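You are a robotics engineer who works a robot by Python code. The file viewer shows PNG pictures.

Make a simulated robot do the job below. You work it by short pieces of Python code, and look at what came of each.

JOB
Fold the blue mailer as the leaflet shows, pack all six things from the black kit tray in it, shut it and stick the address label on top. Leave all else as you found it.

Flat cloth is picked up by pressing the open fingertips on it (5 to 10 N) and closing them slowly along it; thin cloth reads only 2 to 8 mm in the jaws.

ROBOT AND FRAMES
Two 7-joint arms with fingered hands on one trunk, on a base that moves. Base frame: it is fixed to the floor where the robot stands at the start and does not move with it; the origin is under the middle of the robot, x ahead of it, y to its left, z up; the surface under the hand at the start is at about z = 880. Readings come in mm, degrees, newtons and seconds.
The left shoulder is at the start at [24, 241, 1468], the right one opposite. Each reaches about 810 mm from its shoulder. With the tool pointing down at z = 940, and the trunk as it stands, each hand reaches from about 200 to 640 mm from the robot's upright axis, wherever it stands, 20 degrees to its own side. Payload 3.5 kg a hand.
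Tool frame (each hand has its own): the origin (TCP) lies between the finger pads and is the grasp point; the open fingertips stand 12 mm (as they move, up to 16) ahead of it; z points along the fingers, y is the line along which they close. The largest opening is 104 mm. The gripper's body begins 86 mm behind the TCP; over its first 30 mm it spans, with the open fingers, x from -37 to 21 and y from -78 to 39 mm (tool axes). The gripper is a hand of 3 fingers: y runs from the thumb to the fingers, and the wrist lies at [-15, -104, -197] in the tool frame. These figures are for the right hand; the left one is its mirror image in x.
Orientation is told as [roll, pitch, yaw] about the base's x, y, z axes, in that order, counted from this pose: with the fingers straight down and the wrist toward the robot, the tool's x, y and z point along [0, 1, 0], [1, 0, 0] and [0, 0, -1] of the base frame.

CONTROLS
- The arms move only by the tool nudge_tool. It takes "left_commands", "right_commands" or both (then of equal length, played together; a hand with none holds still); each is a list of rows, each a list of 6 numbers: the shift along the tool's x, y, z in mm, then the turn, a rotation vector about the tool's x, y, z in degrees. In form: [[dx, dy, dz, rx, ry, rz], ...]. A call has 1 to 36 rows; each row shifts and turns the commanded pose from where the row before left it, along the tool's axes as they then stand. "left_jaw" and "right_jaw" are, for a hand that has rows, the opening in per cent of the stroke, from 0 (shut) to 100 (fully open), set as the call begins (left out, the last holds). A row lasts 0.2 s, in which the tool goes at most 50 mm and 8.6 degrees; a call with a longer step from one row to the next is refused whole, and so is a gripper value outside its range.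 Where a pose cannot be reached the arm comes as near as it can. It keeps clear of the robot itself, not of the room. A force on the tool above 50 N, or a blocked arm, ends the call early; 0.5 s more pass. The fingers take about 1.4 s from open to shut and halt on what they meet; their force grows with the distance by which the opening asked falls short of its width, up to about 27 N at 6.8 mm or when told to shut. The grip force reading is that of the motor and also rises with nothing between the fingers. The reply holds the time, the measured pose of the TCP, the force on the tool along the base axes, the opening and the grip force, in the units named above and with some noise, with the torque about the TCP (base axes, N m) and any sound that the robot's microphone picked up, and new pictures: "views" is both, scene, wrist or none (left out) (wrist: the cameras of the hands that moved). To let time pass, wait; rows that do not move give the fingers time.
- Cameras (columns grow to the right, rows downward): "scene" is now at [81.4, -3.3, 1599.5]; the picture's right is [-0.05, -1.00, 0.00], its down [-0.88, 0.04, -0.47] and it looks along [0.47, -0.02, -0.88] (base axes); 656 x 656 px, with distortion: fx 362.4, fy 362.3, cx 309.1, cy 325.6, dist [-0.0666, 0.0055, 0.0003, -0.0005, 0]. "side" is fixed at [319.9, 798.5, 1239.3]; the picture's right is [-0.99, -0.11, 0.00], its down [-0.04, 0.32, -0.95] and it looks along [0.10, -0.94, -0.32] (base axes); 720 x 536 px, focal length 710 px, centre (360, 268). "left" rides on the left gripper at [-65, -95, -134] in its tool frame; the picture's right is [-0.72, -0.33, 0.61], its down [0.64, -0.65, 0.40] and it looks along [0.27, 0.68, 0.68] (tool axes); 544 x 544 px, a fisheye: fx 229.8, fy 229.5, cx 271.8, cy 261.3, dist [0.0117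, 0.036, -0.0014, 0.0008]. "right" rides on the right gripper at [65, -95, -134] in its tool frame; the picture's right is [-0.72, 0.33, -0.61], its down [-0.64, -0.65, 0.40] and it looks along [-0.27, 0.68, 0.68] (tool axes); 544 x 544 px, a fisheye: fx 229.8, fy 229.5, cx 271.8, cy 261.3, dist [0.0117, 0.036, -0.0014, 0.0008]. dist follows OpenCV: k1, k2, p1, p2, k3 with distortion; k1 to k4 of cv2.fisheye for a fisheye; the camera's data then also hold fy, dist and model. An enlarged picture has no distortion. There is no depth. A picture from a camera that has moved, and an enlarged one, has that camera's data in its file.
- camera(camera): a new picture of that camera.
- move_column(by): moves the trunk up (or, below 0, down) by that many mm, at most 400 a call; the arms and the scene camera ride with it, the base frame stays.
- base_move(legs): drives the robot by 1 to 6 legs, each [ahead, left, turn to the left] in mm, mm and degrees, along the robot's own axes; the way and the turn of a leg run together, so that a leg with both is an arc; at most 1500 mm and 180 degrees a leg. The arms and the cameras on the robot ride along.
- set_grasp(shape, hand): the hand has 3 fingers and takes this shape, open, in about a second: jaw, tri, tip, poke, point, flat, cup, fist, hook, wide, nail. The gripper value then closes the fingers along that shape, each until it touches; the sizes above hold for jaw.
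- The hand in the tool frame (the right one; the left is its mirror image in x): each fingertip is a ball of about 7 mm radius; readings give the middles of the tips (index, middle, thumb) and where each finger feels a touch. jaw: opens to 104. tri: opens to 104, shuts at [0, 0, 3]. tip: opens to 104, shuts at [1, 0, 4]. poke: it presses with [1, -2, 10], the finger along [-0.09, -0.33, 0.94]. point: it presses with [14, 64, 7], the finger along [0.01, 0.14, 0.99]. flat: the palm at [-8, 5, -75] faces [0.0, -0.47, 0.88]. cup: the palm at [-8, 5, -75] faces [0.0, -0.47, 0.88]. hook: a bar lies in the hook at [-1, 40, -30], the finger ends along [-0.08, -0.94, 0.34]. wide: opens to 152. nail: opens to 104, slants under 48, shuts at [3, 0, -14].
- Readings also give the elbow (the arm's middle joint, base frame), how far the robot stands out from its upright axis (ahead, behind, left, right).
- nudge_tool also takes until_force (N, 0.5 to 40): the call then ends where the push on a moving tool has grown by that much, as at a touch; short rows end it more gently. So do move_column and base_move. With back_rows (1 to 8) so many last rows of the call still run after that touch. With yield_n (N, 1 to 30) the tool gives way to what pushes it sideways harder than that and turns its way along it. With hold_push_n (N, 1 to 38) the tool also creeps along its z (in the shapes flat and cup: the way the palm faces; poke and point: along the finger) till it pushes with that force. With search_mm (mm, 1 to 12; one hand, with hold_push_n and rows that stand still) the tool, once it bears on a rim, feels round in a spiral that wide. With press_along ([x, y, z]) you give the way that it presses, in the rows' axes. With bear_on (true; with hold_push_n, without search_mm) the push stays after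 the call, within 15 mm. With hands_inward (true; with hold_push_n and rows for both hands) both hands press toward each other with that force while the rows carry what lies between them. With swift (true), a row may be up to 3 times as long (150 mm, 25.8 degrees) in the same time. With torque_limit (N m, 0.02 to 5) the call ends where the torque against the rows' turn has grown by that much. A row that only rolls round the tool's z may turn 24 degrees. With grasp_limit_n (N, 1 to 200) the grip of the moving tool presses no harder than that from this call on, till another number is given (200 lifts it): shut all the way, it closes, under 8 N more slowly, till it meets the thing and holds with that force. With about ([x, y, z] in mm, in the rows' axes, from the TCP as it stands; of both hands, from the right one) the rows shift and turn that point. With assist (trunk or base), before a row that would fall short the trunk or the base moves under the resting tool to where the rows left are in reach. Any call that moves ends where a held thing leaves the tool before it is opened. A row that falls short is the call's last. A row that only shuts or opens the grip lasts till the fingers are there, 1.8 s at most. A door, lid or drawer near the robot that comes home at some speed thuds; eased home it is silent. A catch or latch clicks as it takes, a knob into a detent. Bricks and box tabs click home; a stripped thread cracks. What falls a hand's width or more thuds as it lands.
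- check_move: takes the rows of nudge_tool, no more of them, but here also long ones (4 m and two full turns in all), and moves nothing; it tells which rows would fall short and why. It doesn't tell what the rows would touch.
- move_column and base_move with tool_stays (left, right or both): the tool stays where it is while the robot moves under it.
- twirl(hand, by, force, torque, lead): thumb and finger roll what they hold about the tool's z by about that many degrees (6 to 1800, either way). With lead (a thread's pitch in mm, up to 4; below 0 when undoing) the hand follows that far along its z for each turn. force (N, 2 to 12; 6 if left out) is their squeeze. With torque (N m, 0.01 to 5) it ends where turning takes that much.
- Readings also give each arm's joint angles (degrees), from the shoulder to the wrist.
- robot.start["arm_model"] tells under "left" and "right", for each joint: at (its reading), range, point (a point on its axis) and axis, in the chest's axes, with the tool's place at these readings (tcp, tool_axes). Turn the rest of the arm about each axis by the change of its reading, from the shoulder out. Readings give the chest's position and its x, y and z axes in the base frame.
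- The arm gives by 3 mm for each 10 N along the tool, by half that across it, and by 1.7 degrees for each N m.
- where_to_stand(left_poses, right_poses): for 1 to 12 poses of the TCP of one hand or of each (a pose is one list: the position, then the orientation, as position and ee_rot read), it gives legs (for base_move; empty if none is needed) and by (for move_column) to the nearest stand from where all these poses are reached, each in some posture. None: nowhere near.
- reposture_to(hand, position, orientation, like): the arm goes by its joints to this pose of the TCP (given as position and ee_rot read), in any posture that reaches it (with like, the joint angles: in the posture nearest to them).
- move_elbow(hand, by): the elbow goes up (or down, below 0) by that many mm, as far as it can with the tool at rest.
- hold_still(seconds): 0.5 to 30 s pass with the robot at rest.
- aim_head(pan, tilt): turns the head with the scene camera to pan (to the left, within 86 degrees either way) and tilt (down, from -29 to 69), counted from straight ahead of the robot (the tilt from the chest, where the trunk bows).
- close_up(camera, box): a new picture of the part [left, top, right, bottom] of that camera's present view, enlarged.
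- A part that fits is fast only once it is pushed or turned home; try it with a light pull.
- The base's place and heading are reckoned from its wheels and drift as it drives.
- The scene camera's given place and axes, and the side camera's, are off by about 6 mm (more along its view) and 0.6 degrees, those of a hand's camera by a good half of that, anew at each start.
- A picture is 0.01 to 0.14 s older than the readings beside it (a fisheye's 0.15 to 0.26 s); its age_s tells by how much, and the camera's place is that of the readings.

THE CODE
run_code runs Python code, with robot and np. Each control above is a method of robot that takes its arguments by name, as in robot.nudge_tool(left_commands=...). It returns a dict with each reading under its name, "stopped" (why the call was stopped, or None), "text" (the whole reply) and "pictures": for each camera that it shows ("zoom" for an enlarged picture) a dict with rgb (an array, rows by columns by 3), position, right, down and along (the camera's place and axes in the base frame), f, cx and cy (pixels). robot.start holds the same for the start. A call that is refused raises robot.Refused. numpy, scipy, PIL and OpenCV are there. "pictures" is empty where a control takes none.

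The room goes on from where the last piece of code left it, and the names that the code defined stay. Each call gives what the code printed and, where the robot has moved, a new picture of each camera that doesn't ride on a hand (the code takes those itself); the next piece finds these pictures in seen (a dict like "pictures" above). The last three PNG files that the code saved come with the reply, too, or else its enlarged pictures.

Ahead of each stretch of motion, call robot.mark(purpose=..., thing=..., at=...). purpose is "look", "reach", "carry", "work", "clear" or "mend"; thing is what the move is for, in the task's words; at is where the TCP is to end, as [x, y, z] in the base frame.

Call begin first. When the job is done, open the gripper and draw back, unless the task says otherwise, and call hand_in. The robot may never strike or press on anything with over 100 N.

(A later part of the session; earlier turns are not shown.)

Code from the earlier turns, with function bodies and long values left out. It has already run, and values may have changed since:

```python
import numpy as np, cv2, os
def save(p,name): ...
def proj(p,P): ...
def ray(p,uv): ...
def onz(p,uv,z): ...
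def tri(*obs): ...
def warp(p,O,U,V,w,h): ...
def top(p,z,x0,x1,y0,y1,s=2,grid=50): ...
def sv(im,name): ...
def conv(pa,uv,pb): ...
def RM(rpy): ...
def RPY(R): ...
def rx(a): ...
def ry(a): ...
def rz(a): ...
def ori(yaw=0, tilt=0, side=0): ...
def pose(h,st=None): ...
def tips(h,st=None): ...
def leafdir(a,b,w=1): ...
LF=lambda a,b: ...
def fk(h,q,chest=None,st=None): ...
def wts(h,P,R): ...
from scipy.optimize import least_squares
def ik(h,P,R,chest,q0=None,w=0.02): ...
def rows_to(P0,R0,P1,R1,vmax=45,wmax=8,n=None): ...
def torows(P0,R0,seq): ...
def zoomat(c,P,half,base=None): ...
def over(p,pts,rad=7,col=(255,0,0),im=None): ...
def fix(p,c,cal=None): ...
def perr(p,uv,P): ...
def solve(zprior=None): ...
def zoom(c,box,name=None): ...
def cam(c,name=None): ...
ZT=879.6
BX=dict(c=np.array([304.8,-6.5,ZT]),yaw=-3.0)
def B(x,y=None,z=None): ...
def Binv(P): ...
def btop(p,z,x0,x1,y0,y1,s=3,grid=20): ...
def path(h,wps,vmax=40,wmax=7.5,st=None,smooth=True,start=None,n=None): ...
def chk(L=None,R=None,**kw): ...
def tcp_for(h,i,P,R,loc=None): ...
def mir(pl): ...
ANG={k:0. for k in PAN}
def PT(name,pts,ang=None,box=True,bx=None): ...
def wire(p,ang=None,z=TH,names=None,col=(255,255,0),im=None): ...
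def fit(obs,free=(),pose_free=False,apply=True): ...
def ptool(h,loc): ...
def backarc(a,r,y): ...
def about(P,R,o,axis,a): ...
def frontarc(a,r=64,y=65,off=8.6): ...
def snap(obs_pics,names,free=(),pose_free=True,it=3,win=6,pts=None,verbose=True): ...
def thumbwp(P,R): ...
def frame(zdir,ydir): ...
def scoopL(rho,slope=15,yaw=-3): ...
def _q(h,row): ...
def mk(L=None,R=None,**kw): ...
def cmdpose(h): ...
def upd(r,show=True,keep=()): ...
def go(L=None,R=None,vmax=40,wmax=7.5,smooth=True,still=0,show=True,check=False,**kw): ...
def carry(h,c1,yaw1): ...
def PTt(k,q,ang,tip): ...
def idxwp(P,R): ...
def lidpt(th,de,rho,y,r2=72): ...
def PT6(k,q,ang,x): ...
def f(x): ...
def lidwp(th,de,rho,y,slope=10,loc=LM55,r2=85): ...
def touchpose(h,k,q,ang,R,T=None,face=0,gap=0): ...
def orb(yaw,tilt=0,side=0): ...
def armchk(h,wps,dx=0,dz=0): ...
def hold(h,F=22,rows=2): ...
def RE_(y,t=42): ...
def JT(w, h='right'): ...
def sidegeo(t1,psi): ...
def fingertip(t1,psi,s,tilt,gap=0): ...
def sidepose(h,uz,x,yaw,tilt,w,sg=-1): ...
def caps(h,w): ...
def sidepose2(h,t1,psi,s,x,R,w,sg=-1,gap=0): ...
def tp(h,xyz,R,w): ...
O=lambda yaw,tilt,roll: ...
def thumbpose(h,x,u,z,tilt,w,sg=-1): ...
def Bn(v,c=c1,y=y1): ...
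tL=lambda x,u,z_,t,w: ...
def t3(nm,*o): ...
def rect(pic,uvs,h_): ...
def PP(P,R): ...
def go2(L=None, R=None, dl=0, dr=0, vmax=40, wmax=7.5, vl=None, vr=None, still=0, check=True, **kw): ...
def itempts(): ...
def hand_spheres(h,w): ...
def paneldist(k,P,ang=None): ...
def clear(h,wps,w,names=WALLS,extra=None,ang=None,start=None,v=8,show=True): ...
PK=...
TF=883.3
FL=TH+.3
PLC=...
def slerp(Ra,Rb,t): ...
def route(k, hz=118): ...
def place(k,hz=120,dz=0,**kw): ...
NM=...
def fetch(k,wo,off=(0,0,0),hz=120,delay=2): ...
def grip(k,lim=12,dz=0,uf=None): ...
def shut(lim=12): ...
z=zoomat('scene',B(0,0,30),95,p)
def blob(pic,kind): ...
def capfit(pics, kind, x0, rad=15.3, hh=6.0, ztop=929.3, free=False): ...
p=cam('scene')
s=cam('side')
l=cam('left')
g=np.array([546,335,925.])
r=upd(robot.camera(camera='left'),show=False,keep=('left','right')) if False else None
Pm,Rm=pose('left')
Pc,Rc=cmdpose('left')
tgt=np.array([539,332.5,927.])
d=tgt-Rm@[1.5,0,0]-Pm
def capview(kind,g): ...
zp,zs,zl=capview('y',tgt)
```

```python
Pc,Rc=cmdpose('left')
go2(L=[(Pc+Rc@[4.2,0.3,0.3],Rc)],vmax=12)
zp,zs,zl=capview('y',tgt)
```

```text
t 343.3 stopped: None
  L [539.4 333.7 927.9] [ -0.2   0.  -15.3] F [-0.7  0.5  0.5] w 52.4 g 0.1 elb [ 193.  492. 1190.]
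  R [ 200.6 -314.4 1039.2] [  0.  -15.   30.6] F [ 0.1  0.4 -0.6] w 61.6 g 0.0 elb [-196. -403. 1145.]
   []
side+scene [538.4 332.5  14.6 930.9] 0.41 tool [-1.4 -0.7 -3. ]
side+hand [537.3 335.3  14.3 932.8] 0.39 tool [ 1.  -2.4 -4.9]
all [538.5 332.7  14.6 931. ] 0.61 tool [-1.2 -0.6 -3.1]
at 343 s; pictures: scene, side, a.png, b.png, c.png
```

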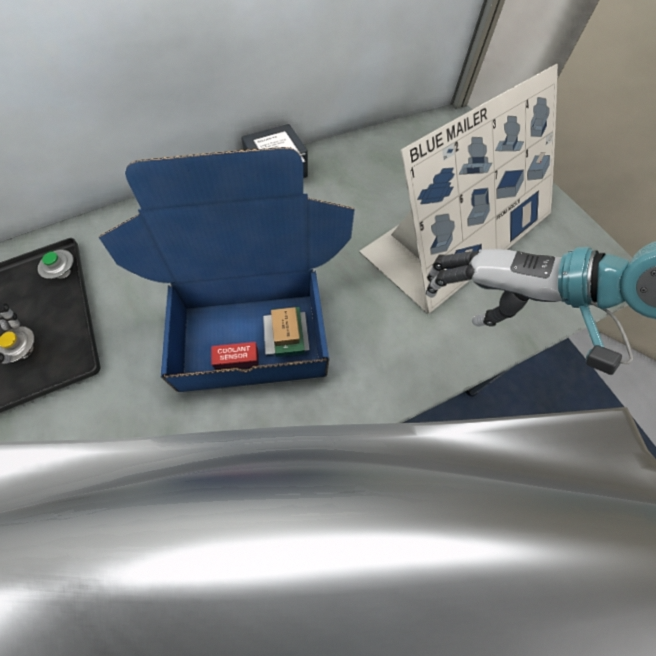

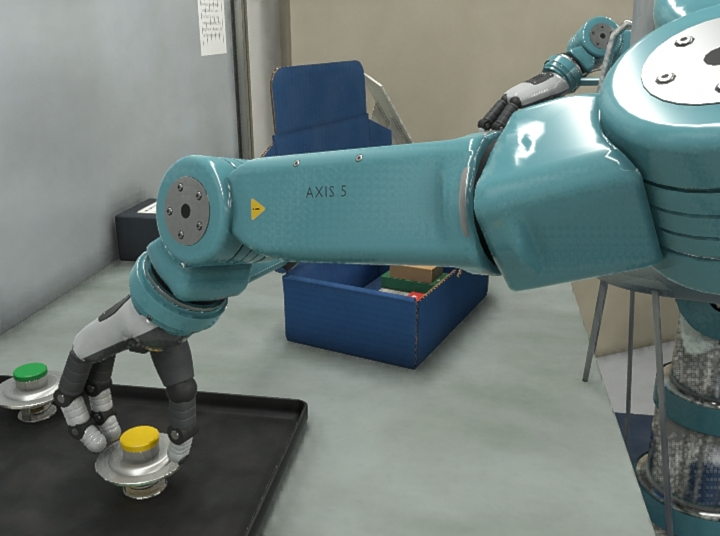

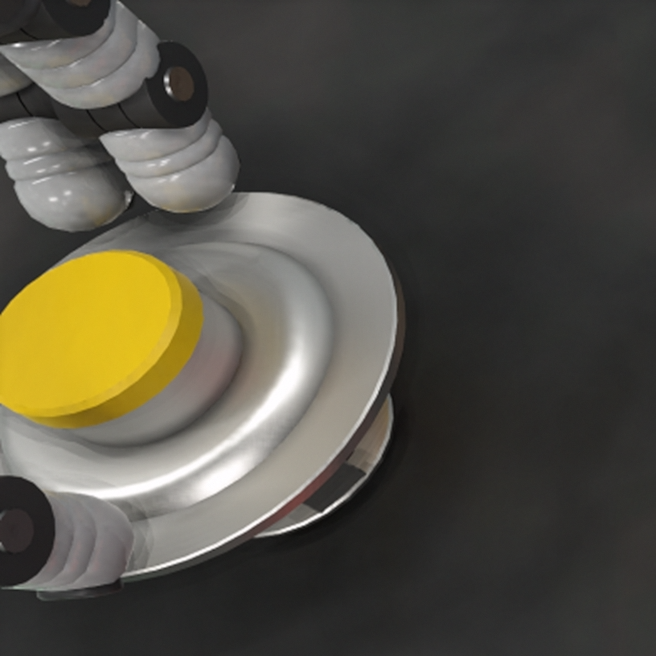

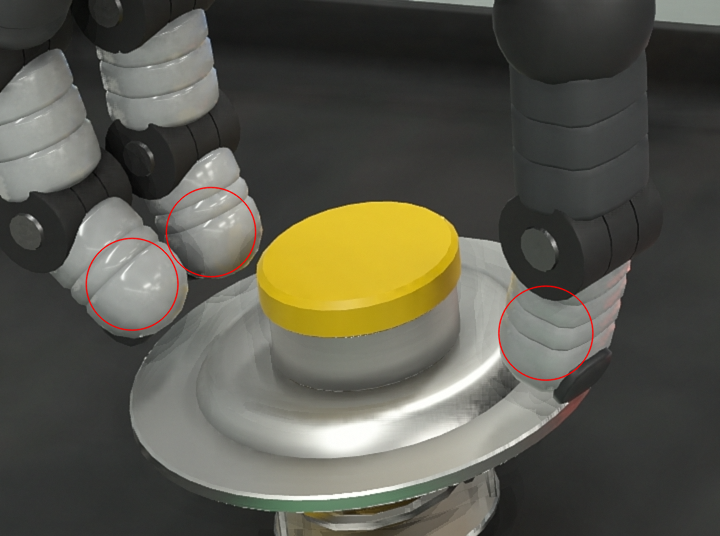

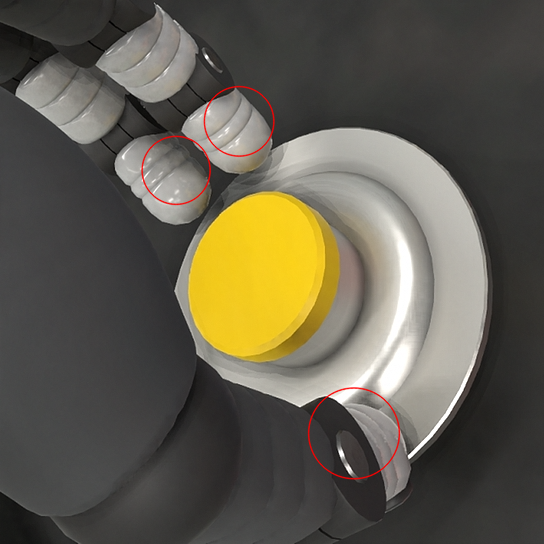

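```python
robot.mark(purpose='reach',thing=NM['yellow'],at=pose('left')[0].tolist())
r=shut(12); print(r['left_fingertips'])
zp,zs,zl=capview('y',tgt)
```

```text
t 345.2 stopped: None
  L [539.  333.6 928.1] [ -0.2  -0.1 -15.3] F [-0.9 -0.8  1.1] w 24.9 g 8.7 elb [ 193.  492. 1190.]
  R [ 200.5 -314.5 1039.2] [  0.  -15.   30.6] F [0.  0.4 0.3] w 61.6 g 0.0 elb [-196. -403. 1145.]
[[-5.9, 15.4, 4.9], [7.8, 12.1, 1.5], [0.6, -15.1, 3.5]]
[[-5.9, 17.7, 4.2], [11.7, 16.7, 2.9], [1.0, -20.2, 2.6]]
side+scene [537.6 332.5  14.1 931.1] 0.32 tool [-1.4 -1.  -2.9]
side+hand [536.5 335.1  14.2 932.7] 0.34 tool [ 0.7 -2.8 -4.7]
all [537.7 332.5  14.1 931. ] 0.54 tool [-1.4 -1.  -2.9]
at 345 s; pictures: scene, side, a.png, b.png, c.png
```

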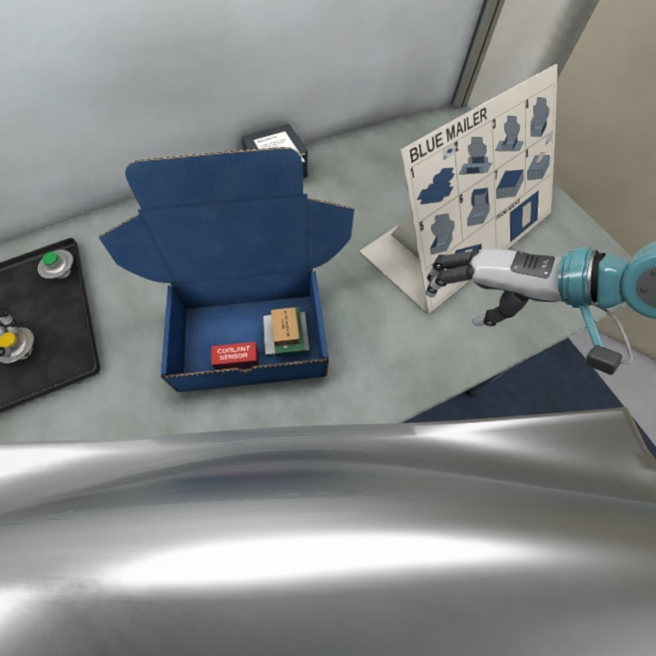

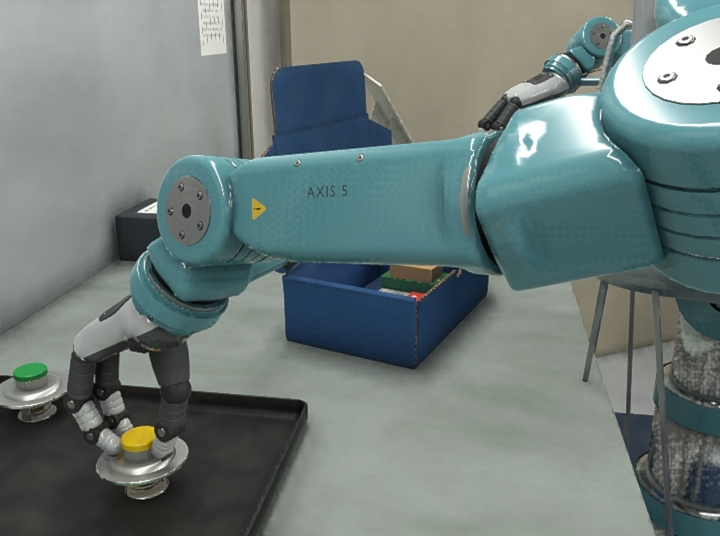

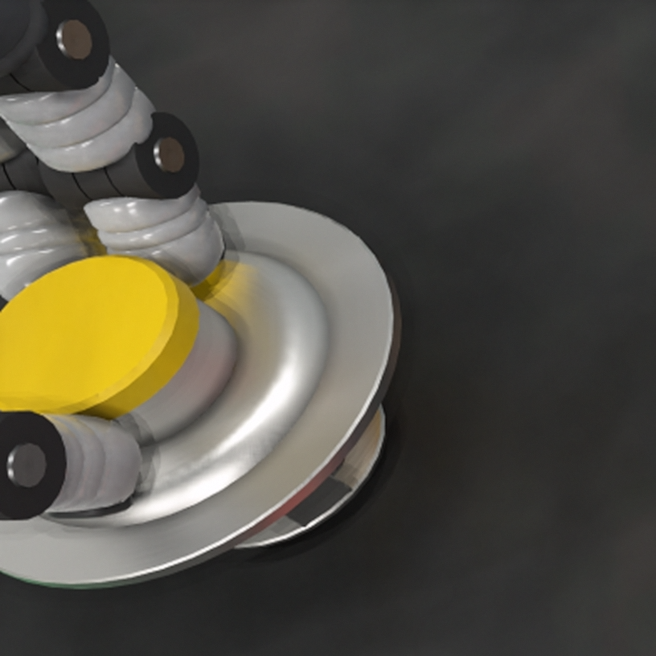

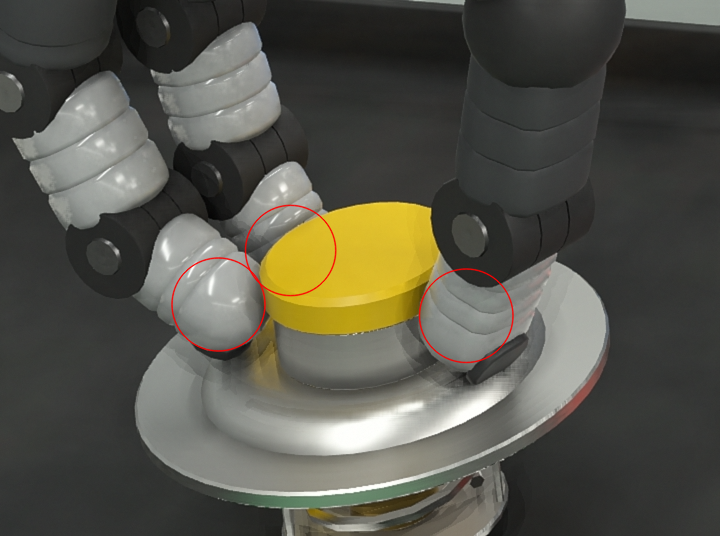

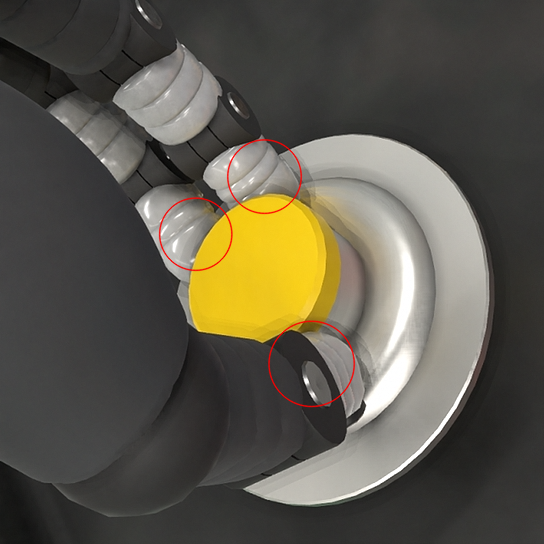

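```python
print('green/brown left edges',[Binv(onz(z,uv,ZT+h_)).round(1).tolist() for uv,h_ in [((412,249),56),((421,357),56),((424,394),35)]])
def carryT(k,xy,hz=140):
    Pm,Rm=pose('left'); Pc,Rc=cmdpose('left'); PK[k]=(Pc,Rc,0); PLC[k]=(B(*xy,Pm[2]-TF+FL),orb(0),40)
    W=route(k,hz); Q=W[-1][0]; W=W[:-2]+[(B(*xy,98),orb(0))]; W[-2]=(B(xy[0]*.45,xy[1]+16,hz-4),orb(0)); clear('left',W,25,extra=[[0,-2,17,33],[0,-2,32,14]])
    robot.mark(purpose='carry',thing=NM[k],at=Q.tolist())
    r=go2(L=W,vmax=32,still=1); print(Binv(pose('left')[0]),r['left_fingertips'])
    l=cam('left'); s=cam('side'); zl=zoomat('left',ptool('left',[0,0,30]),90,l); zs=zoomat('side',ptool('left',[0,0,20]),70,s)
    a=np.linspace(0,2*np.pi,24,endpoint=False); ring=np.array([ptool('left',[33.4*np.cos(t),-2+33.4*np.sin(t),17]) for t in a])
    sv(over(zl,ring,rad=.6),'a.png'); sv(over(zs,ring,rad=.6),'b.png')
carryT('yellow',(26.5,-4))
```

```text
green/brown left edges [[26.6, -44.8, 56.0], [-33.3, -45.1, 56.0], [-43.4, -44.0, 35.0]]
{'lid': (14.7, [26.0, -4.0, 98.0], [11.0, 38.0, -38.0])}
t 349.6 stopped: None
  L [388.  -60.  978.5] [  0.2  -0.2 -21.2] F [-0.5  0.6 -0.6] w 22.6 g 12.0 elb [ 268.  248. 1067.]
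  R [ 200.6 -314.4 1039.2] [  0.  -15.   30.6] F [-0.1  0.3 -0.9] w 61.6 g 0.1 elb [-197. -402. 1144.]
   ['left_touch: [[-4.9, 13.9, 4.4], [8.3, 11.0, 3.1], [1.1, -16.0, 3.5]]']
[28.  -3.8 98.9] [[-6.4, 17.1, 4.8], [11.4, 16.0, 3.1], [0.0, -19.6, 3.3]]
at 350 s; pictures: scene, side, a.png, b.png
```

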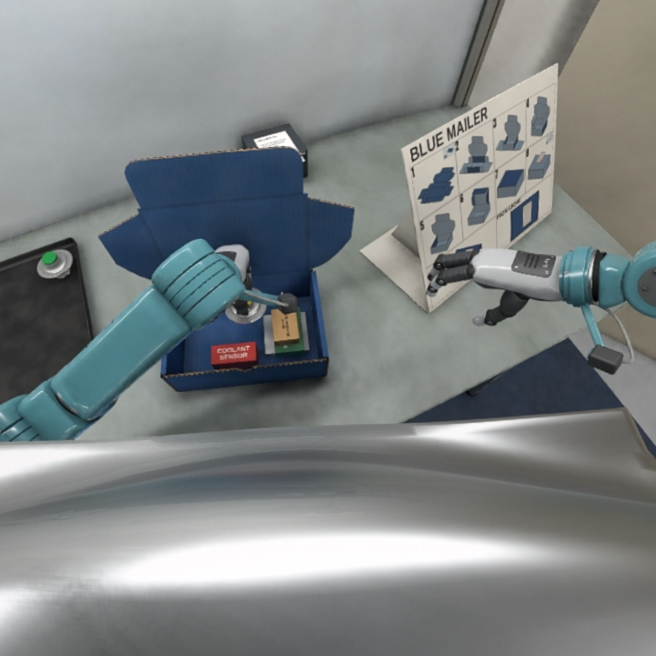

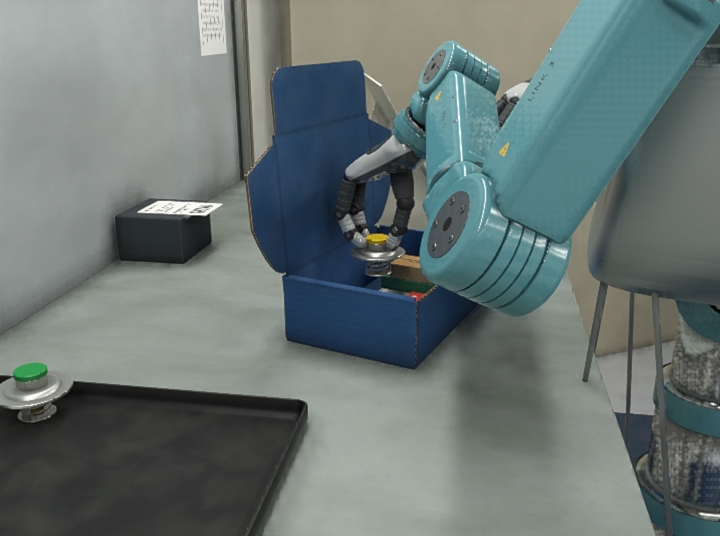

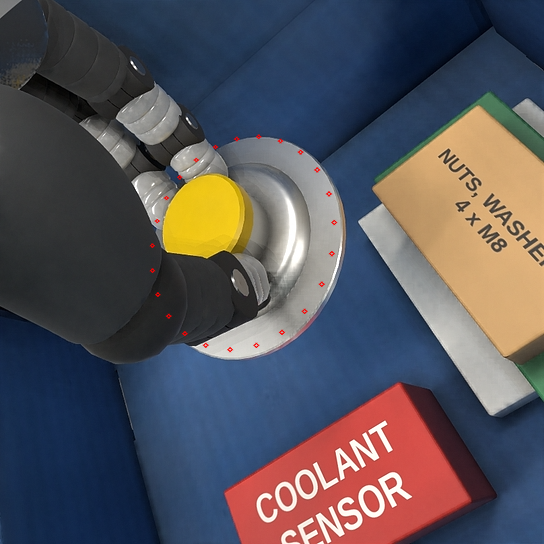

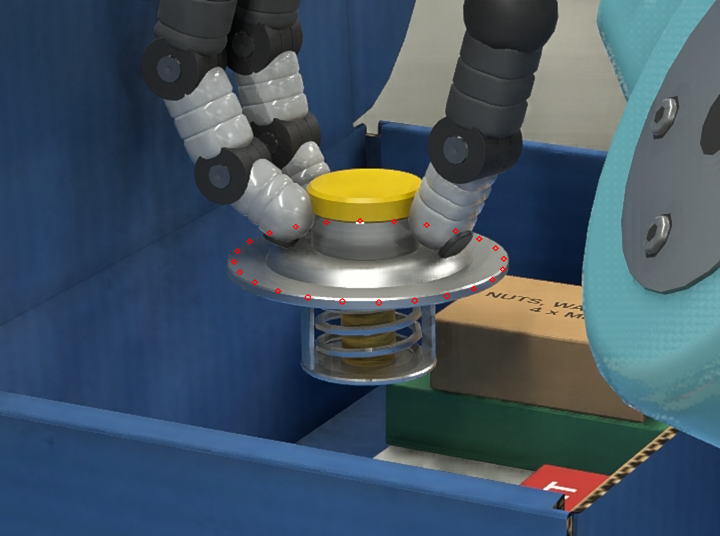

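```python
def setT(xy):
    Pm=Binv(pose('left')[0]); Pc=Binv(cmdpose('left')[0]); o=Pc-Pm
    go2(L=[(B(np.r_[xy,56]+o),orb(0))],vmax=22)
    r=go2(L=[(B(np.r_[xy,43]+o),orb(0))],vmax=4,until_force=2.0); print(Binv(pose('left')[0]))
    l=cam('left'); zl=zoomat('left',ptool('left',[0,0,30]),90,l); sv(zl['rgb'],'a.png')
setT((27,-3))
```

```text
t 350.3 stopped: None
  L [386.3 -59.9 934. ] [  0.1  -0.2 -21.2] F [-0.2  0.1 -0.9] w 22.5 g 12.1 elb [ 252.  257. 1063.]
  R [ 200.6 -314.4 1039.2] [  0.  -15.   30.6] F [-0.3 -1.4  0.2] w 61.6 g 0.1 elb [-195. -402. 1143.]
   ['left_touch: [[-5.0, 14.1, 4.2], [8.3, 11.3, 2.5], [0.9, -15.3, 2.4]]']
t 351.7 stopped: stopped in row 4 (left hand): the force on the tool changed by as much as was asked; the commanded pose now lies on the row's line, as far along as the tool got
  L [387.2 -59.5 927.1] [  0.1  -0.3 -21.2] F [-0.3  0.5  0.7] w 22.5 g 12.3 elb [ 252.  261. 1062.]
  R [ 200.4 -314.4 1039.2] [  0.  -15.   30.6] F [0.3 0.  0.6] w 61.6 g 0.2 elb [-195. -402. 1143.]
   ['left_touch: [[-6.3, 14.1, 5.1], [8.4, 10.5, 1.9], [0.6, -16.8, 3.9]]']
[27.1 -3.6 47.5]
at 352 s; pictures: scene, side, a.png
```

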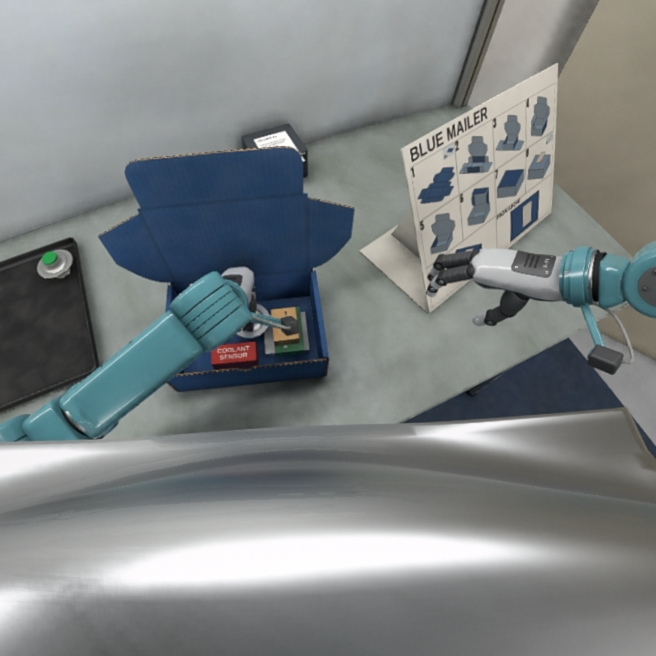

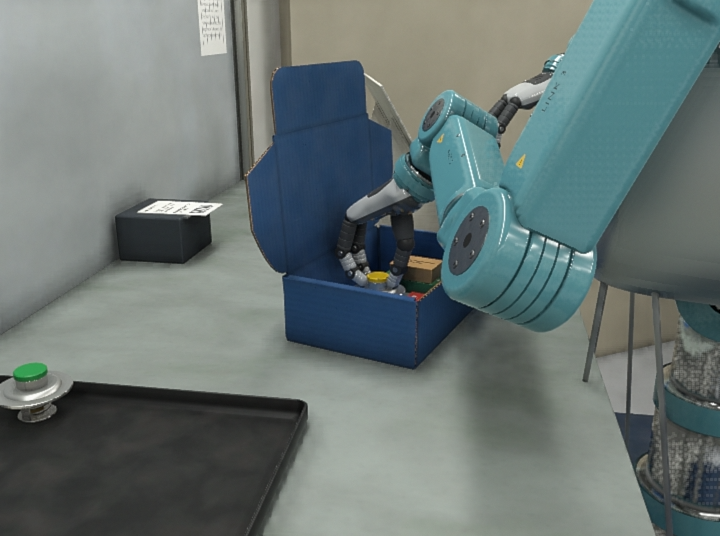

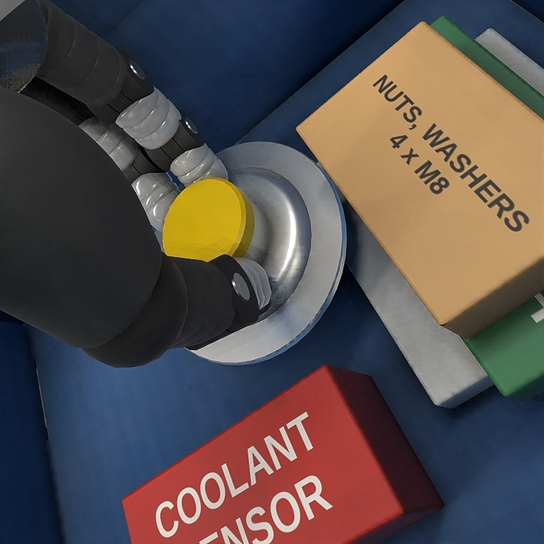

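```python
p=cam('scene'); s=cam('side'); g=np.array([685,234.6,927])
zp=zoomat('scene',g,20,p); zs=zoomat('side',g,45,s)
x,e=capfit([zs,zp],'g',g,free=True); print(x,e)
Rg=ori(-10); tg=np.array([x[0]-.5,x[1]+1.8,927.8])
PK['greenT']=(tg-Rg@[1.2,-1,0],Rg,42)
fetch('greenT',42,off=(0.5,0,.3),hz=124,delay=2)
upd(robot.hold_still(seconds=0.5),keep=('left','right'))
zp,zs,zl=capview('g',tg)
```

```text
[684.4 234.8  14.4 930.7] 0.2650253835191208
{'back': (9.9, [26.0, -4.0, 55.0], [-6.0, 42.0, -32.0]), 'lid': (7.3, [26.0, -4.0, 55.0], [-6.0, 43.0, -38.0])}
t 357.2 stopped: None
  L [685.6 235.  926.7] [  0.1   0.2 -10.2] F [0.1 0.4 0.4] w 43.1 g 0.1 elb [ 328.  368. 1148.]
  R [ 200.5 -314.5 1039.3] [  0.  -15.   30.6] F [0.8 0.6 0.3] w 61.6 g 0.0 elb [-195. -402. 1143.]
   []
off [ 0.9 -0.2 -1.1]
t 357.7 stopped: None
  L [686.  234.9 926.8] [  0.1   0.1 -10.2] F [ 0.1 -0.2 -0.1] w 43.1 g 0.0 elb [ 327.  368. 1149.]
  R [ 200.5 -314.5 1039.2] [  0.  -15.   30.6] F [ 0.6  0.1 -0.5] w 61.6 g 0.0 elb [-196. -400. 1146.]
side+scene [685.3 234.3  14.  930.7] 0.43 tool [-0.7 -0.6 -3.9]
side+hand [684.5 236.1  14.1 931.8] 0.13 tool [ 0.9 -1.7 -5. ]
all [684.5 236.   14.1 931.7] 0.2 tool [ 0.8 -1.6 -4.9]
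at 358 s; pictures: scene, side, a.png, b.png, c.png
```

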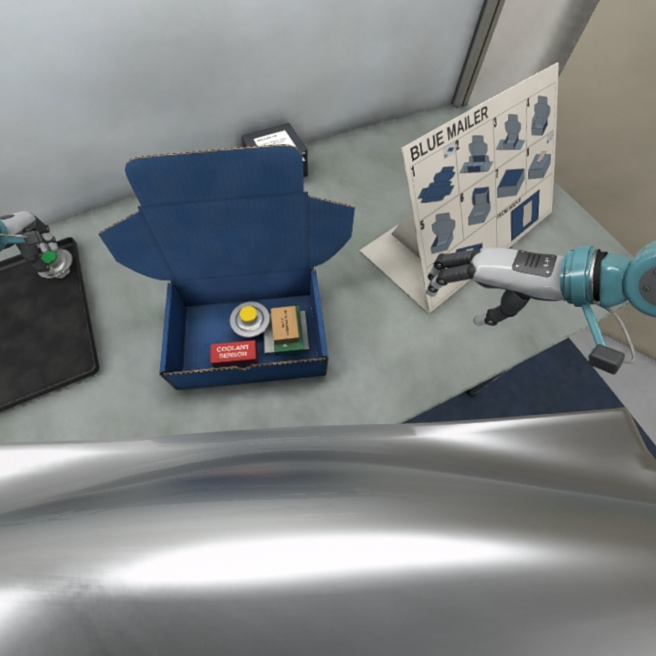

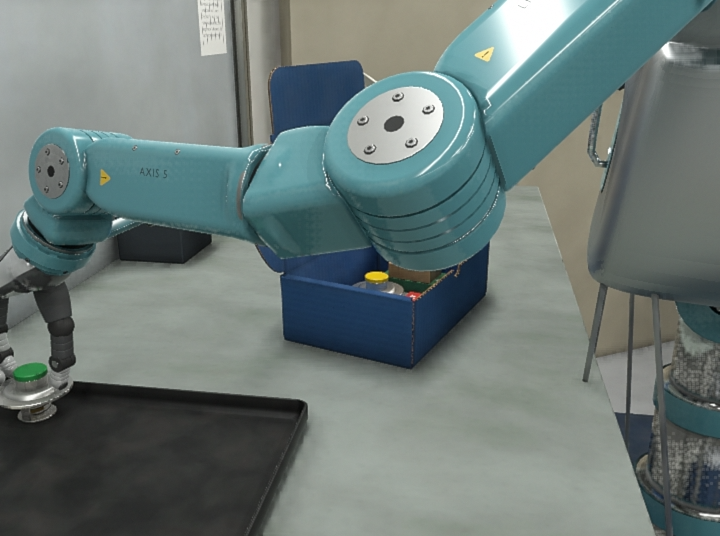

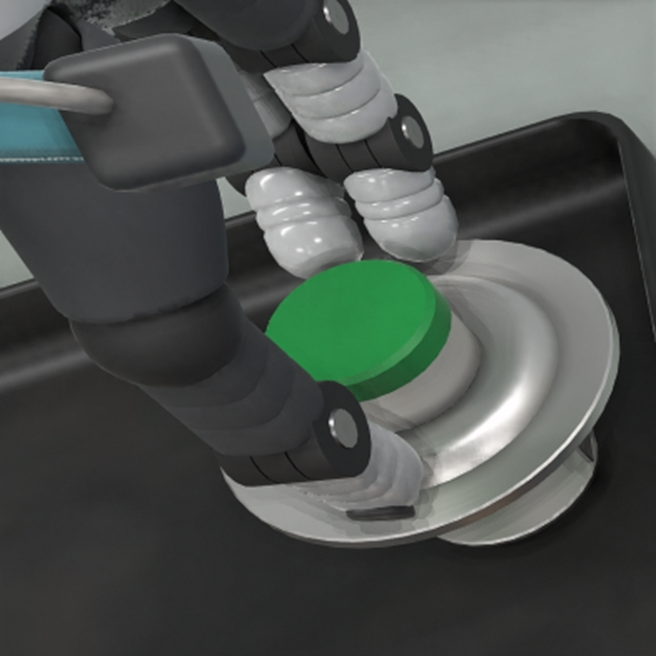

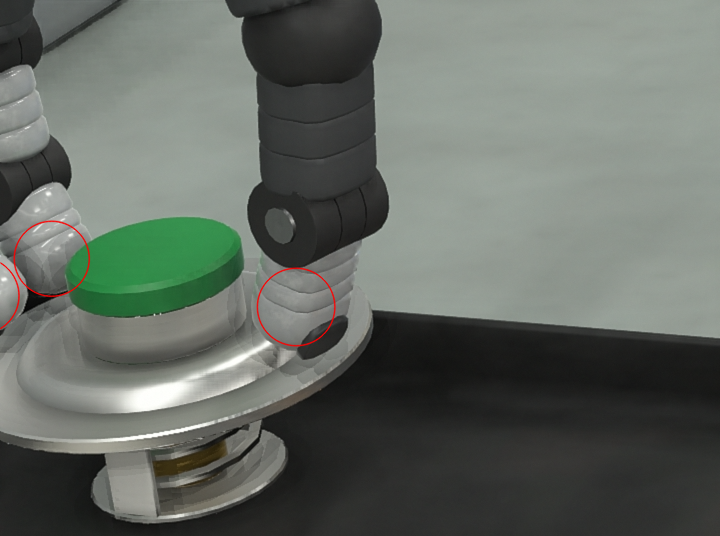

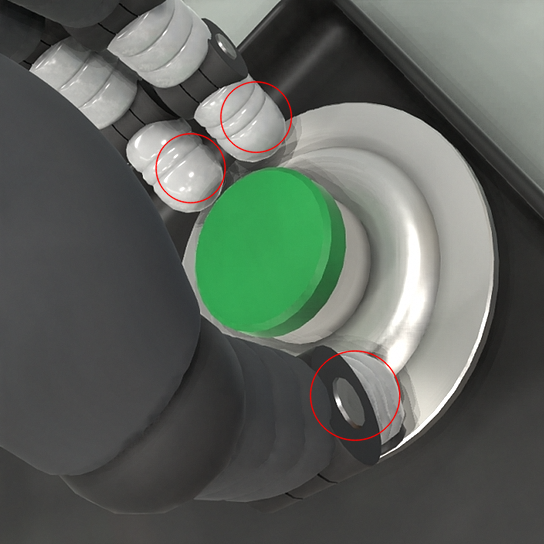

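```python
r=shut(12); print(r['left_fingertips'])
p=cam('scene'); z=zoomat('scene',B(20,0,60),170,p)
snap([z],['lid','tuck','wingL','wingR','front'],free=['back','lid'],win=5)
z2=zoomat('scene',B(0,0,30),95,p); sv(wire(z2,names=['floor','front','outL','outR','back']),'b.png'); sv(wire(z),'a.png')
print(capfit([z2],'y',B(25,-4,50),rad=14.2,ztop=ZT+50.3)[0], Binv(np.r_[capfit([z2],'y',B(25,-4,50),rad=14.2,ztop=ZT+50.3)[0],ZT]))
```

```text
t 359.2 stopped: None
  L [686.1 234.8 927.2] [  0.1   0.1 -10.2] F [-0.4 -0.2  0.9] w 25.9 g 8.1 elb [ 326.  372. 1152.]
  R [ 200.6 -314.5 1039.2] [  0.  -15.   30.6] F [-0.7  0.2 -0.1] w 61.6 g 0.0 elb [-196. -400. 1146.]
[[-4.0, 18.5, 9.3], [6.8, 13.1, 2.4], [-0.7, -17.3, 4.2]]
[[-5.9, 18.7, 4.0], [11.8, 18.3, 2.4], [0.2, -21.1, 3.8]]
snap 100 {'back': 86.2, 'lid': 0.6} [365.6 -47.2 879.6] -21.64 med res 0.17
[386.9 -60.2] [24.7 -4.3  0. ]
at 359 s; pictures: scene, side, b.png, a.png
```

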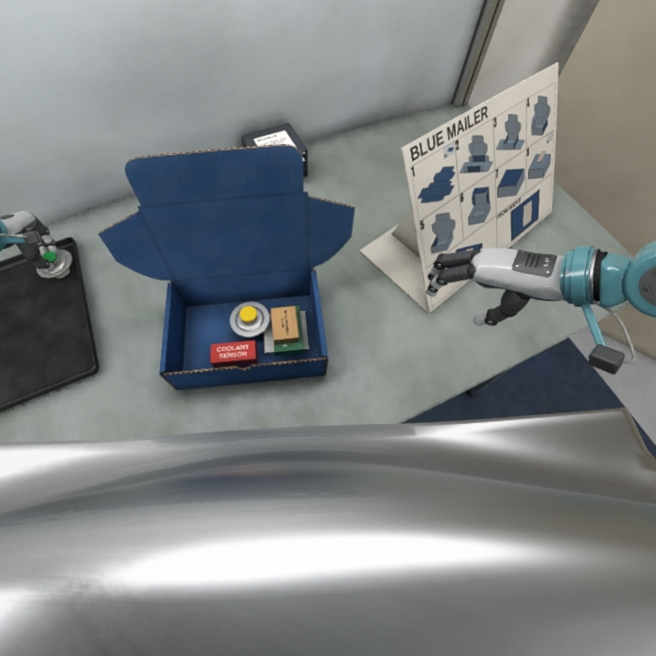

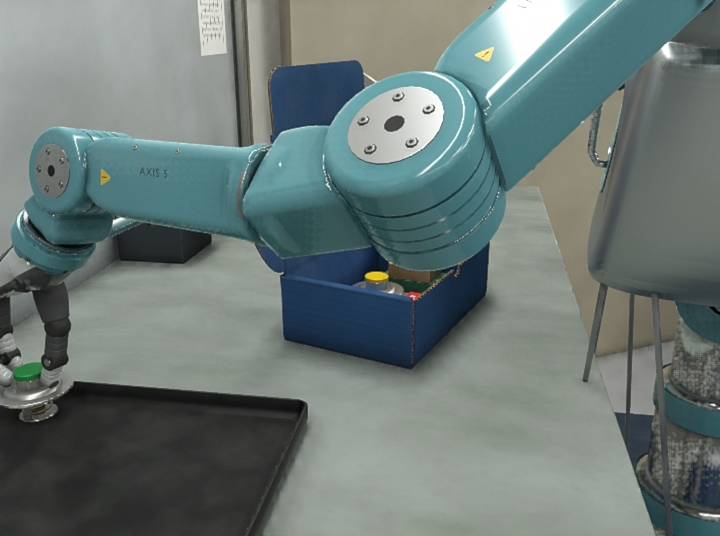

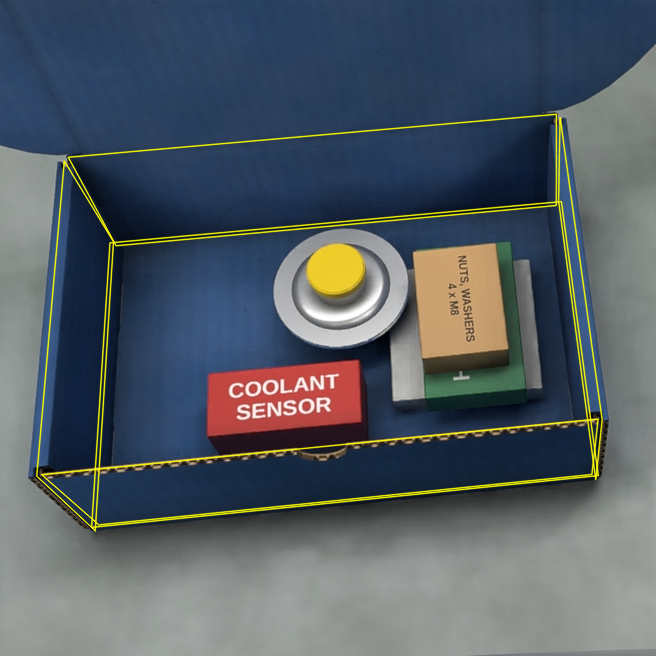

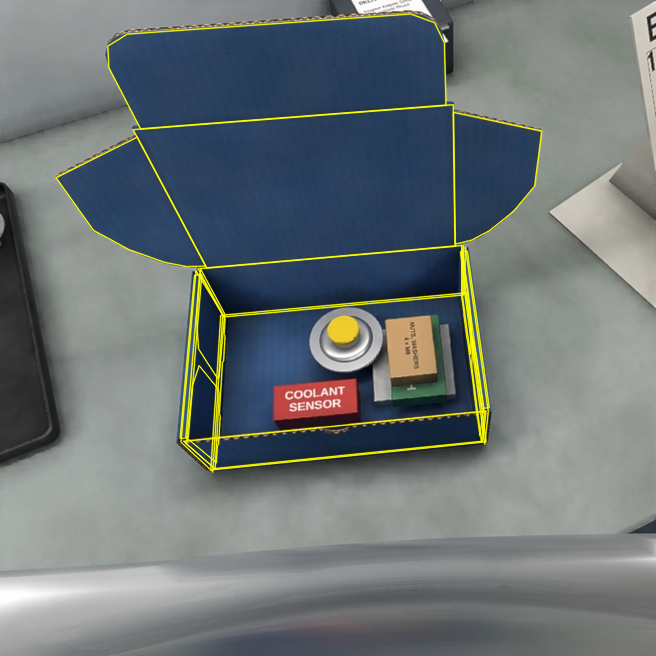

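```python
carryT('greenT',(22,68.5))
```

```text
{'outL': (14.9, [-6.0, 120.0, 146.0], [0.0, -2.0, 17.0]), 'inL': (14.1, [-4.0, 113.0, 145.0], [0.0, -2.0, 17.0])}
t 363.4 stopped: None
  L [411.2   7.1 976.9] [  0.1   0.  -21.7] F [ 0.5  0.2 -0.2] w 21.9 g 12.0 elb [ 271.  322. 1082.]
  R [ 200.5 -314.4 1039.3] [  0.  -15.   30.6] F [-0.3  0.3  0. ] w 61.6 g 0.2 elb [-196. -402. 1142.]
   ['left_touch: [[-5.0, 14.9, 4.6], [8.0, 13.3, 3.0], [-0.7, -14.9, 2.7]]']
[22.4 67.3 97.3] [[-5.4, 18.6, 4.6], [10.9, 17.0, 3.2], [0.3, -20.1, 2.2]]
at 363 s; pictures: scene, side, a.png, b.png
```

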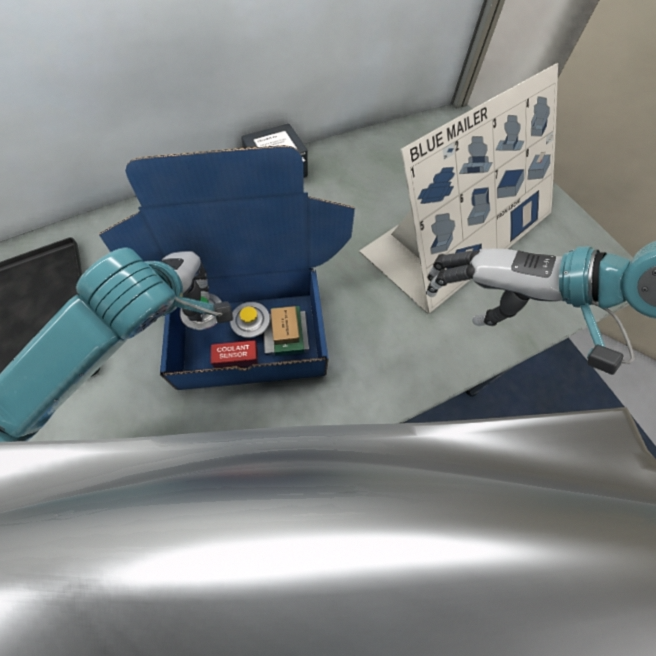

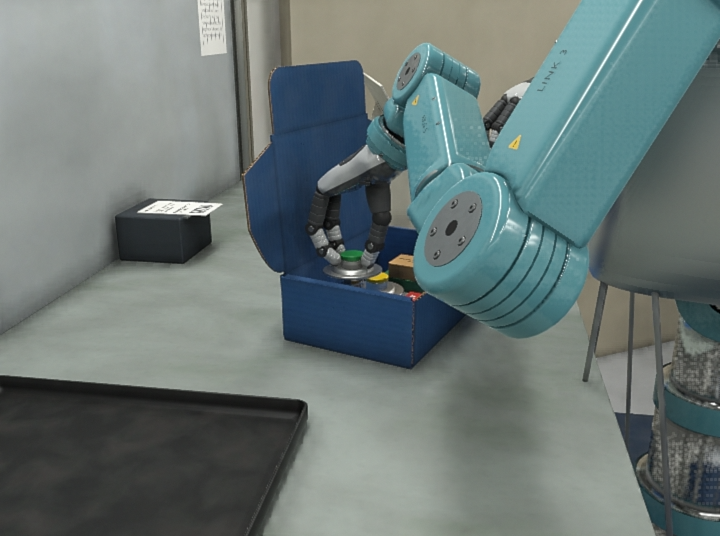

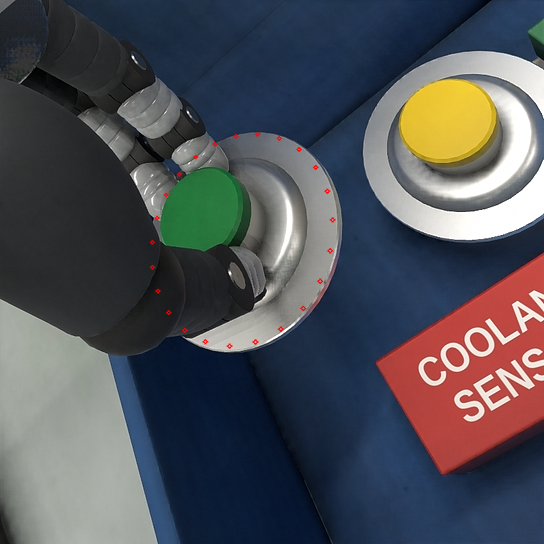

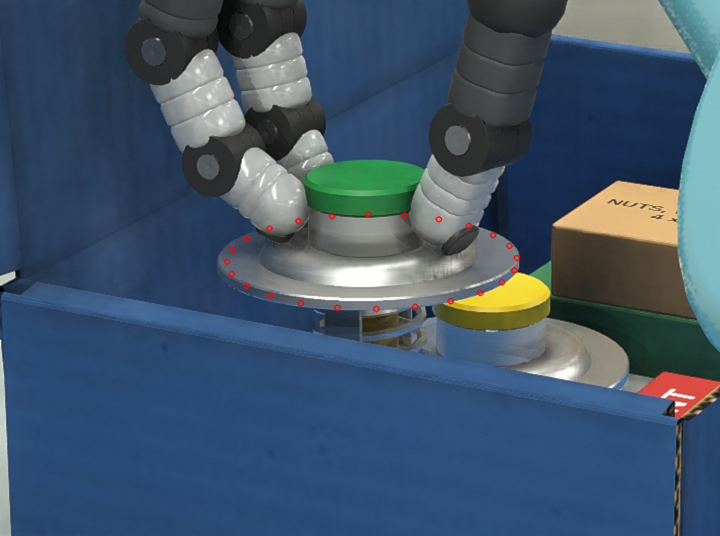

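```python
setT((21.5,69))
```

```text
t 364.1 stopped: None
  L [412.    8.8 937.5] [  0.1   0.  -21.7] F [ 0.3 -0.3  0.6] w 21.9 g 11.5 elb [ 261.  331. 1077.]
  R [ 200.6 -314.5 1039.2] [  0.  -15.   30.6] F [-0.2 -0.2 -0.2] w 61.6 g 0.1 elb [-196. -398. 1145.]
   ['left_touch: [[-6.2, 15.0, 4.8], [7.7, 12.9, 2.7], [0.2, -15.3, 2.8]]']
t 365.6 stopped: stopped in row 4 (left hand): the force on the tool changed by as much as was asked; the commanded pose now lies on the row's line, as far along as the tool got
  L [411.5   8.9 926.3] [  0.    0.  -21.7] F [-0.2  0.7  1.1] w 21.9 g 12.0 elb [ 256.  333. 1079.]
  R [ 200.4 -314.4 1039.2] [  0.  -15.   30.6] F [ 0.3  0.2 -0.4] w 61.6 g 0.1 elb [-200. -399. 1142.]
   ['left_touch: [[-5.1, 14.1, 5.7], [7.9, 13.1, 3.3], [-0.3, -16.1, 2.6]]']
[22.  69.  46.7]
at 366 s; pictures: scene, side, a.png
```

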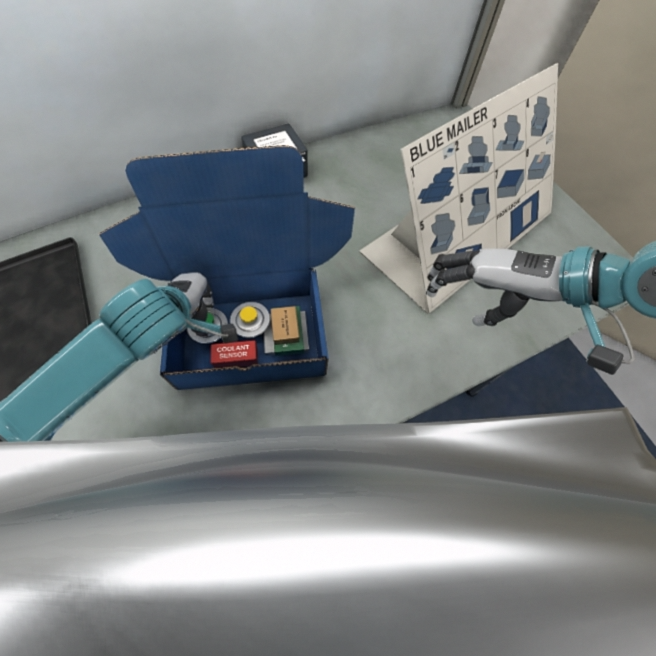

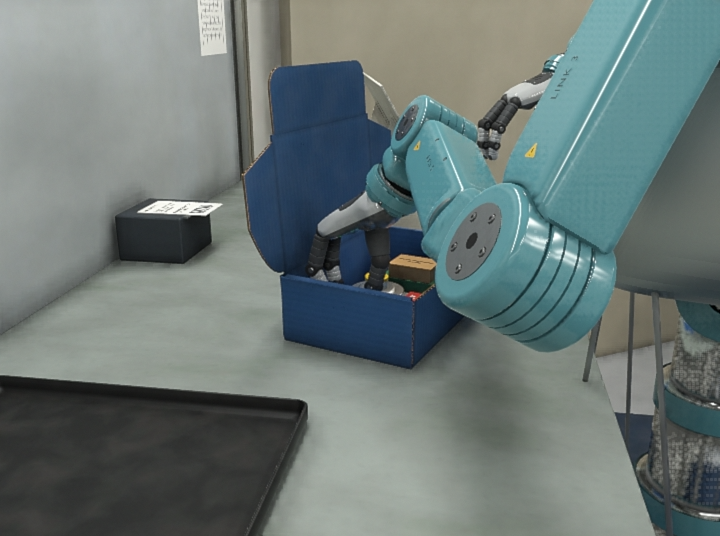

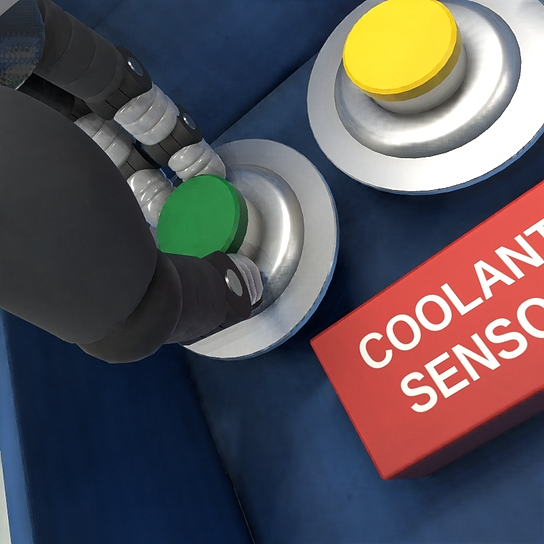

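```python
def lidang(al): return 180-ANG['back']-al
def LP(al,s_,y,d): return PT('lid',[159.3+s_,y,1.4+d],{'lid':lidang(al)})
def LR(al,R0): # R0: orientation for an upright lid
    Z=rz(BX['yaw']); return Z@ry(-(90-al))@Z.T@R0
SG={'left':1,'right':-1}
def wingpose(h,al,phi,d=50,s_=120,tilt=6,dy=0):
    sg=SG[h]; f=np.radians(phi)
    return LP(al,s_,sg*(114.3+d*np.cos(f)+dy),d*np.sin(f)),LR(al,orb(-sg*(180-phi),tilt))
al0=180-ANG['back']-ANG['lid']; print('alpha',al0,ANG)
WP={}
for h in ('left','right'):
    sg=SG[h]; w0=ANG['wingL' if sg>0 else 'wingR']; R0=LR(al0,orb(-sg*138,6)); d0=5+36*np.sin(np.radians(w0))
    st=(LP(al0,120,sg*151.5,d0),R0)
    WP[h]=dict(above=(LP(al0,168,sg*156,d0),R0),start=st,shut=wingpose(h,al0,42),arc=[wingpose(h,al0,f) for f in (55,68,80,91)],low=[wingpose(h,a,91) for a in (82,70,58,48)])
    print(h); clear(h,[st],34,start=WP[h]['above'])
    clear(h,[WP[h]['arc'][-1]],0,start=WP[h]['arc'][-1],ang={'wingL':91,'wingR':91})
    clear(h,[WP[h]['low'][-1]],0,start=WP[h]['low'][-1],ang={'wingL':91,'wingR':91,'lid':lidang(48)})
    armchk(h,[WP[h]['above'],st,WP[h]['shut']]+WP[h]['arc'][1::2]+WP[h]['low'][1::2])
Pc,Rc=cmdpose('left'); q=Binv(Pc)
Lap=[(B(q[0],q[1],85),Rc),(B(8,85,125),Rc),(B(-5,150,200),orb(-45,4)),(B(20,185,255),orb(-105,6)),(B(62,168,262),WP['left']['above'][1]),WP['left']['above']]
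Rap=[(B(-10,-240,215),orb(75,10)),(B(20,-190,258),orb(112,6)),(B(62,-168,262),WP['right']['above'][1]),WP['right']['above']]
clear('left',Lap,38); clear('right',Rap,60)
for h,ap in (('left',Lap),('right',Rap)):
    chk(**{h[0].upper():ap+[WP[h]['start'],WP[h]['shut']]+WP[h]['arc']+WP[h]['low']},vmax=50,wmax=11)
print(robot.where_to_stand(left_poses=[PP(*WP['left'][k]) for k in('above','start')]+[PP(*WP['left']['low'][-1])],right_poses=[PP(*WP['right'][k]) for k in('above','start')]+[PP(*WP['right']['low'][-1])])['text'])
```

```text
alpha 93.20232430751923 {'floor': 0.0, 'back': np.float64(86.19342777667842), 'front': np.float64(88.61973312924006), 'lid': np.float64(0.6042479158023455), 'tuck': 0.0, 'wingL': np.float64(6.820114347107497), 'ebL': 90, 'efL': 90, 'outL': 90, 'stL': 90, 'inL': 90, 'wingR': 0.0, 'ebR': 90, 'efR': 90, 'outR': 90, 'stR': 90, 'inR': 90}
left
{'tuck': (14.6, [84.0, 151.0, 200.0], [3.0, 12.0, -92.0]), 'wingL': (7.9, [84.0, 151.0, 200.0], [0.0, -26.0, 3.0])}
{'wingL': (-3.1, [43.0, 113.0, 202.0], [11.0, 5.0, 3.0])}
{'wingL': (-3.1, [-31.0, 113.0, 135.0], [11.0, 5.0, 3.0])}
   [ 504.   66. 1127.] [  77.   35.  -64.   60.  115. -114. -100.] 0.1 elb [ 421.  270. 1278.]
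   [ 499.   63. 1079.] [  73.   35.  -66.   59.  113. -110. -104.] 0.0 elb [ 417.  268. 1258.]
   [ 477.   72. 1081.] [  70.   40.  -65.   70.  115. -107. -100.] 0.0 elb [ 411.  295. 1252.]
   [ 458.   59. 1081.] [ 64.  51. -62.  88. 116. -86. -75.] 0.0 elb [ 391.  354. 1248.]
   [ 448.   42. 1081.] [ 61.  58. -61. 103. 108. -67. -50.] 0.0 elb [ 373.  390. 1252.]
   [ 406.   59. 1054.] [ 49.  74. -64. 129.  85. -39. -48.] 0.0 elb [ 322.  459. 1270.]
   [ 379.   70. 1015.] [  5.  77. -43. 139.  28. -20. -28.] 0.1 elb [ 268.  489. 1247.]
right
{'lid': (11.7, [88.0, -151.0, 199.0], [-11.0, 23.0, 3.0]), 'tuck': (12.3, [88.0, -151.0, 199.0], [-11.0, 30.0, -73.0]), 'wingR': (5.7, [89.0, -153.0, 213.0], [0.0, -26.0, 3.0])}
{'wingR': (-3.1, [43.0, -113.0, 202.0], [-11.0, 5.0, 3.0])}
{'wingR': (-3.1, [-31.0, -113.0, 135.0], [-11.0, 5.0, 3.0])}
   [ 393. -226. 1127.] [  79.    5.  -56.   41.  101. -114.  -98.] 0.1 elb [ 192. -328. 1278.]
   [ 392. -220. 1079.] [  75.    4.  -58.   39.   99. -110. -103.] 0.0 elb [ 190. -322. 1257.]
   [ 365. -210. 1081.] [  70.   11.  -57.   57.  101. -109.  -93.] 0.0 elb [ 167. -349. 1232.]
   [ 360. -188. 1081.] [ 61.  20. -52.  80.  97. -92. -63.] 0.0 elb [ 122. -383. 1197.]
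   [ 364. -169. 1081.] [ 55.  24. -50.  96.  84. -79. -36.] 0.0 elb [  94. -394. 1176.]
   [ 322. -152. 1054.] [ 40.  34. -51. 124.  59. -67. -33.] 0.0 elb [  19. -408. 1137.]
   [ 295. -141. 1015.] [ 19.  38. -54. 134.  25. -51. -38.] 0.0 elb [ -67. -390. 1100.]
{'lid': (14.3, [21.0, 70.0, 54.0], [-6.0, 42.0, -38.0])}
{}
29 rows; every row is in reach
left fingertips at the last pose, as now bent (base frame): [[370.0, 54.0, 1009.0], [381.0, 51.0, 1021.0], [389.0, 87.0, 1011.0]]
22 rows; every row is in reach
right fingertips at the last pose, as now bent (base frame): [[306.0, -104.0, 1012.0], [317.0, -108.0, 1024.0], [285.0, -178.0, 1010.0]]
legs: None
by: None
at 366 s; pictures: scene, side
```

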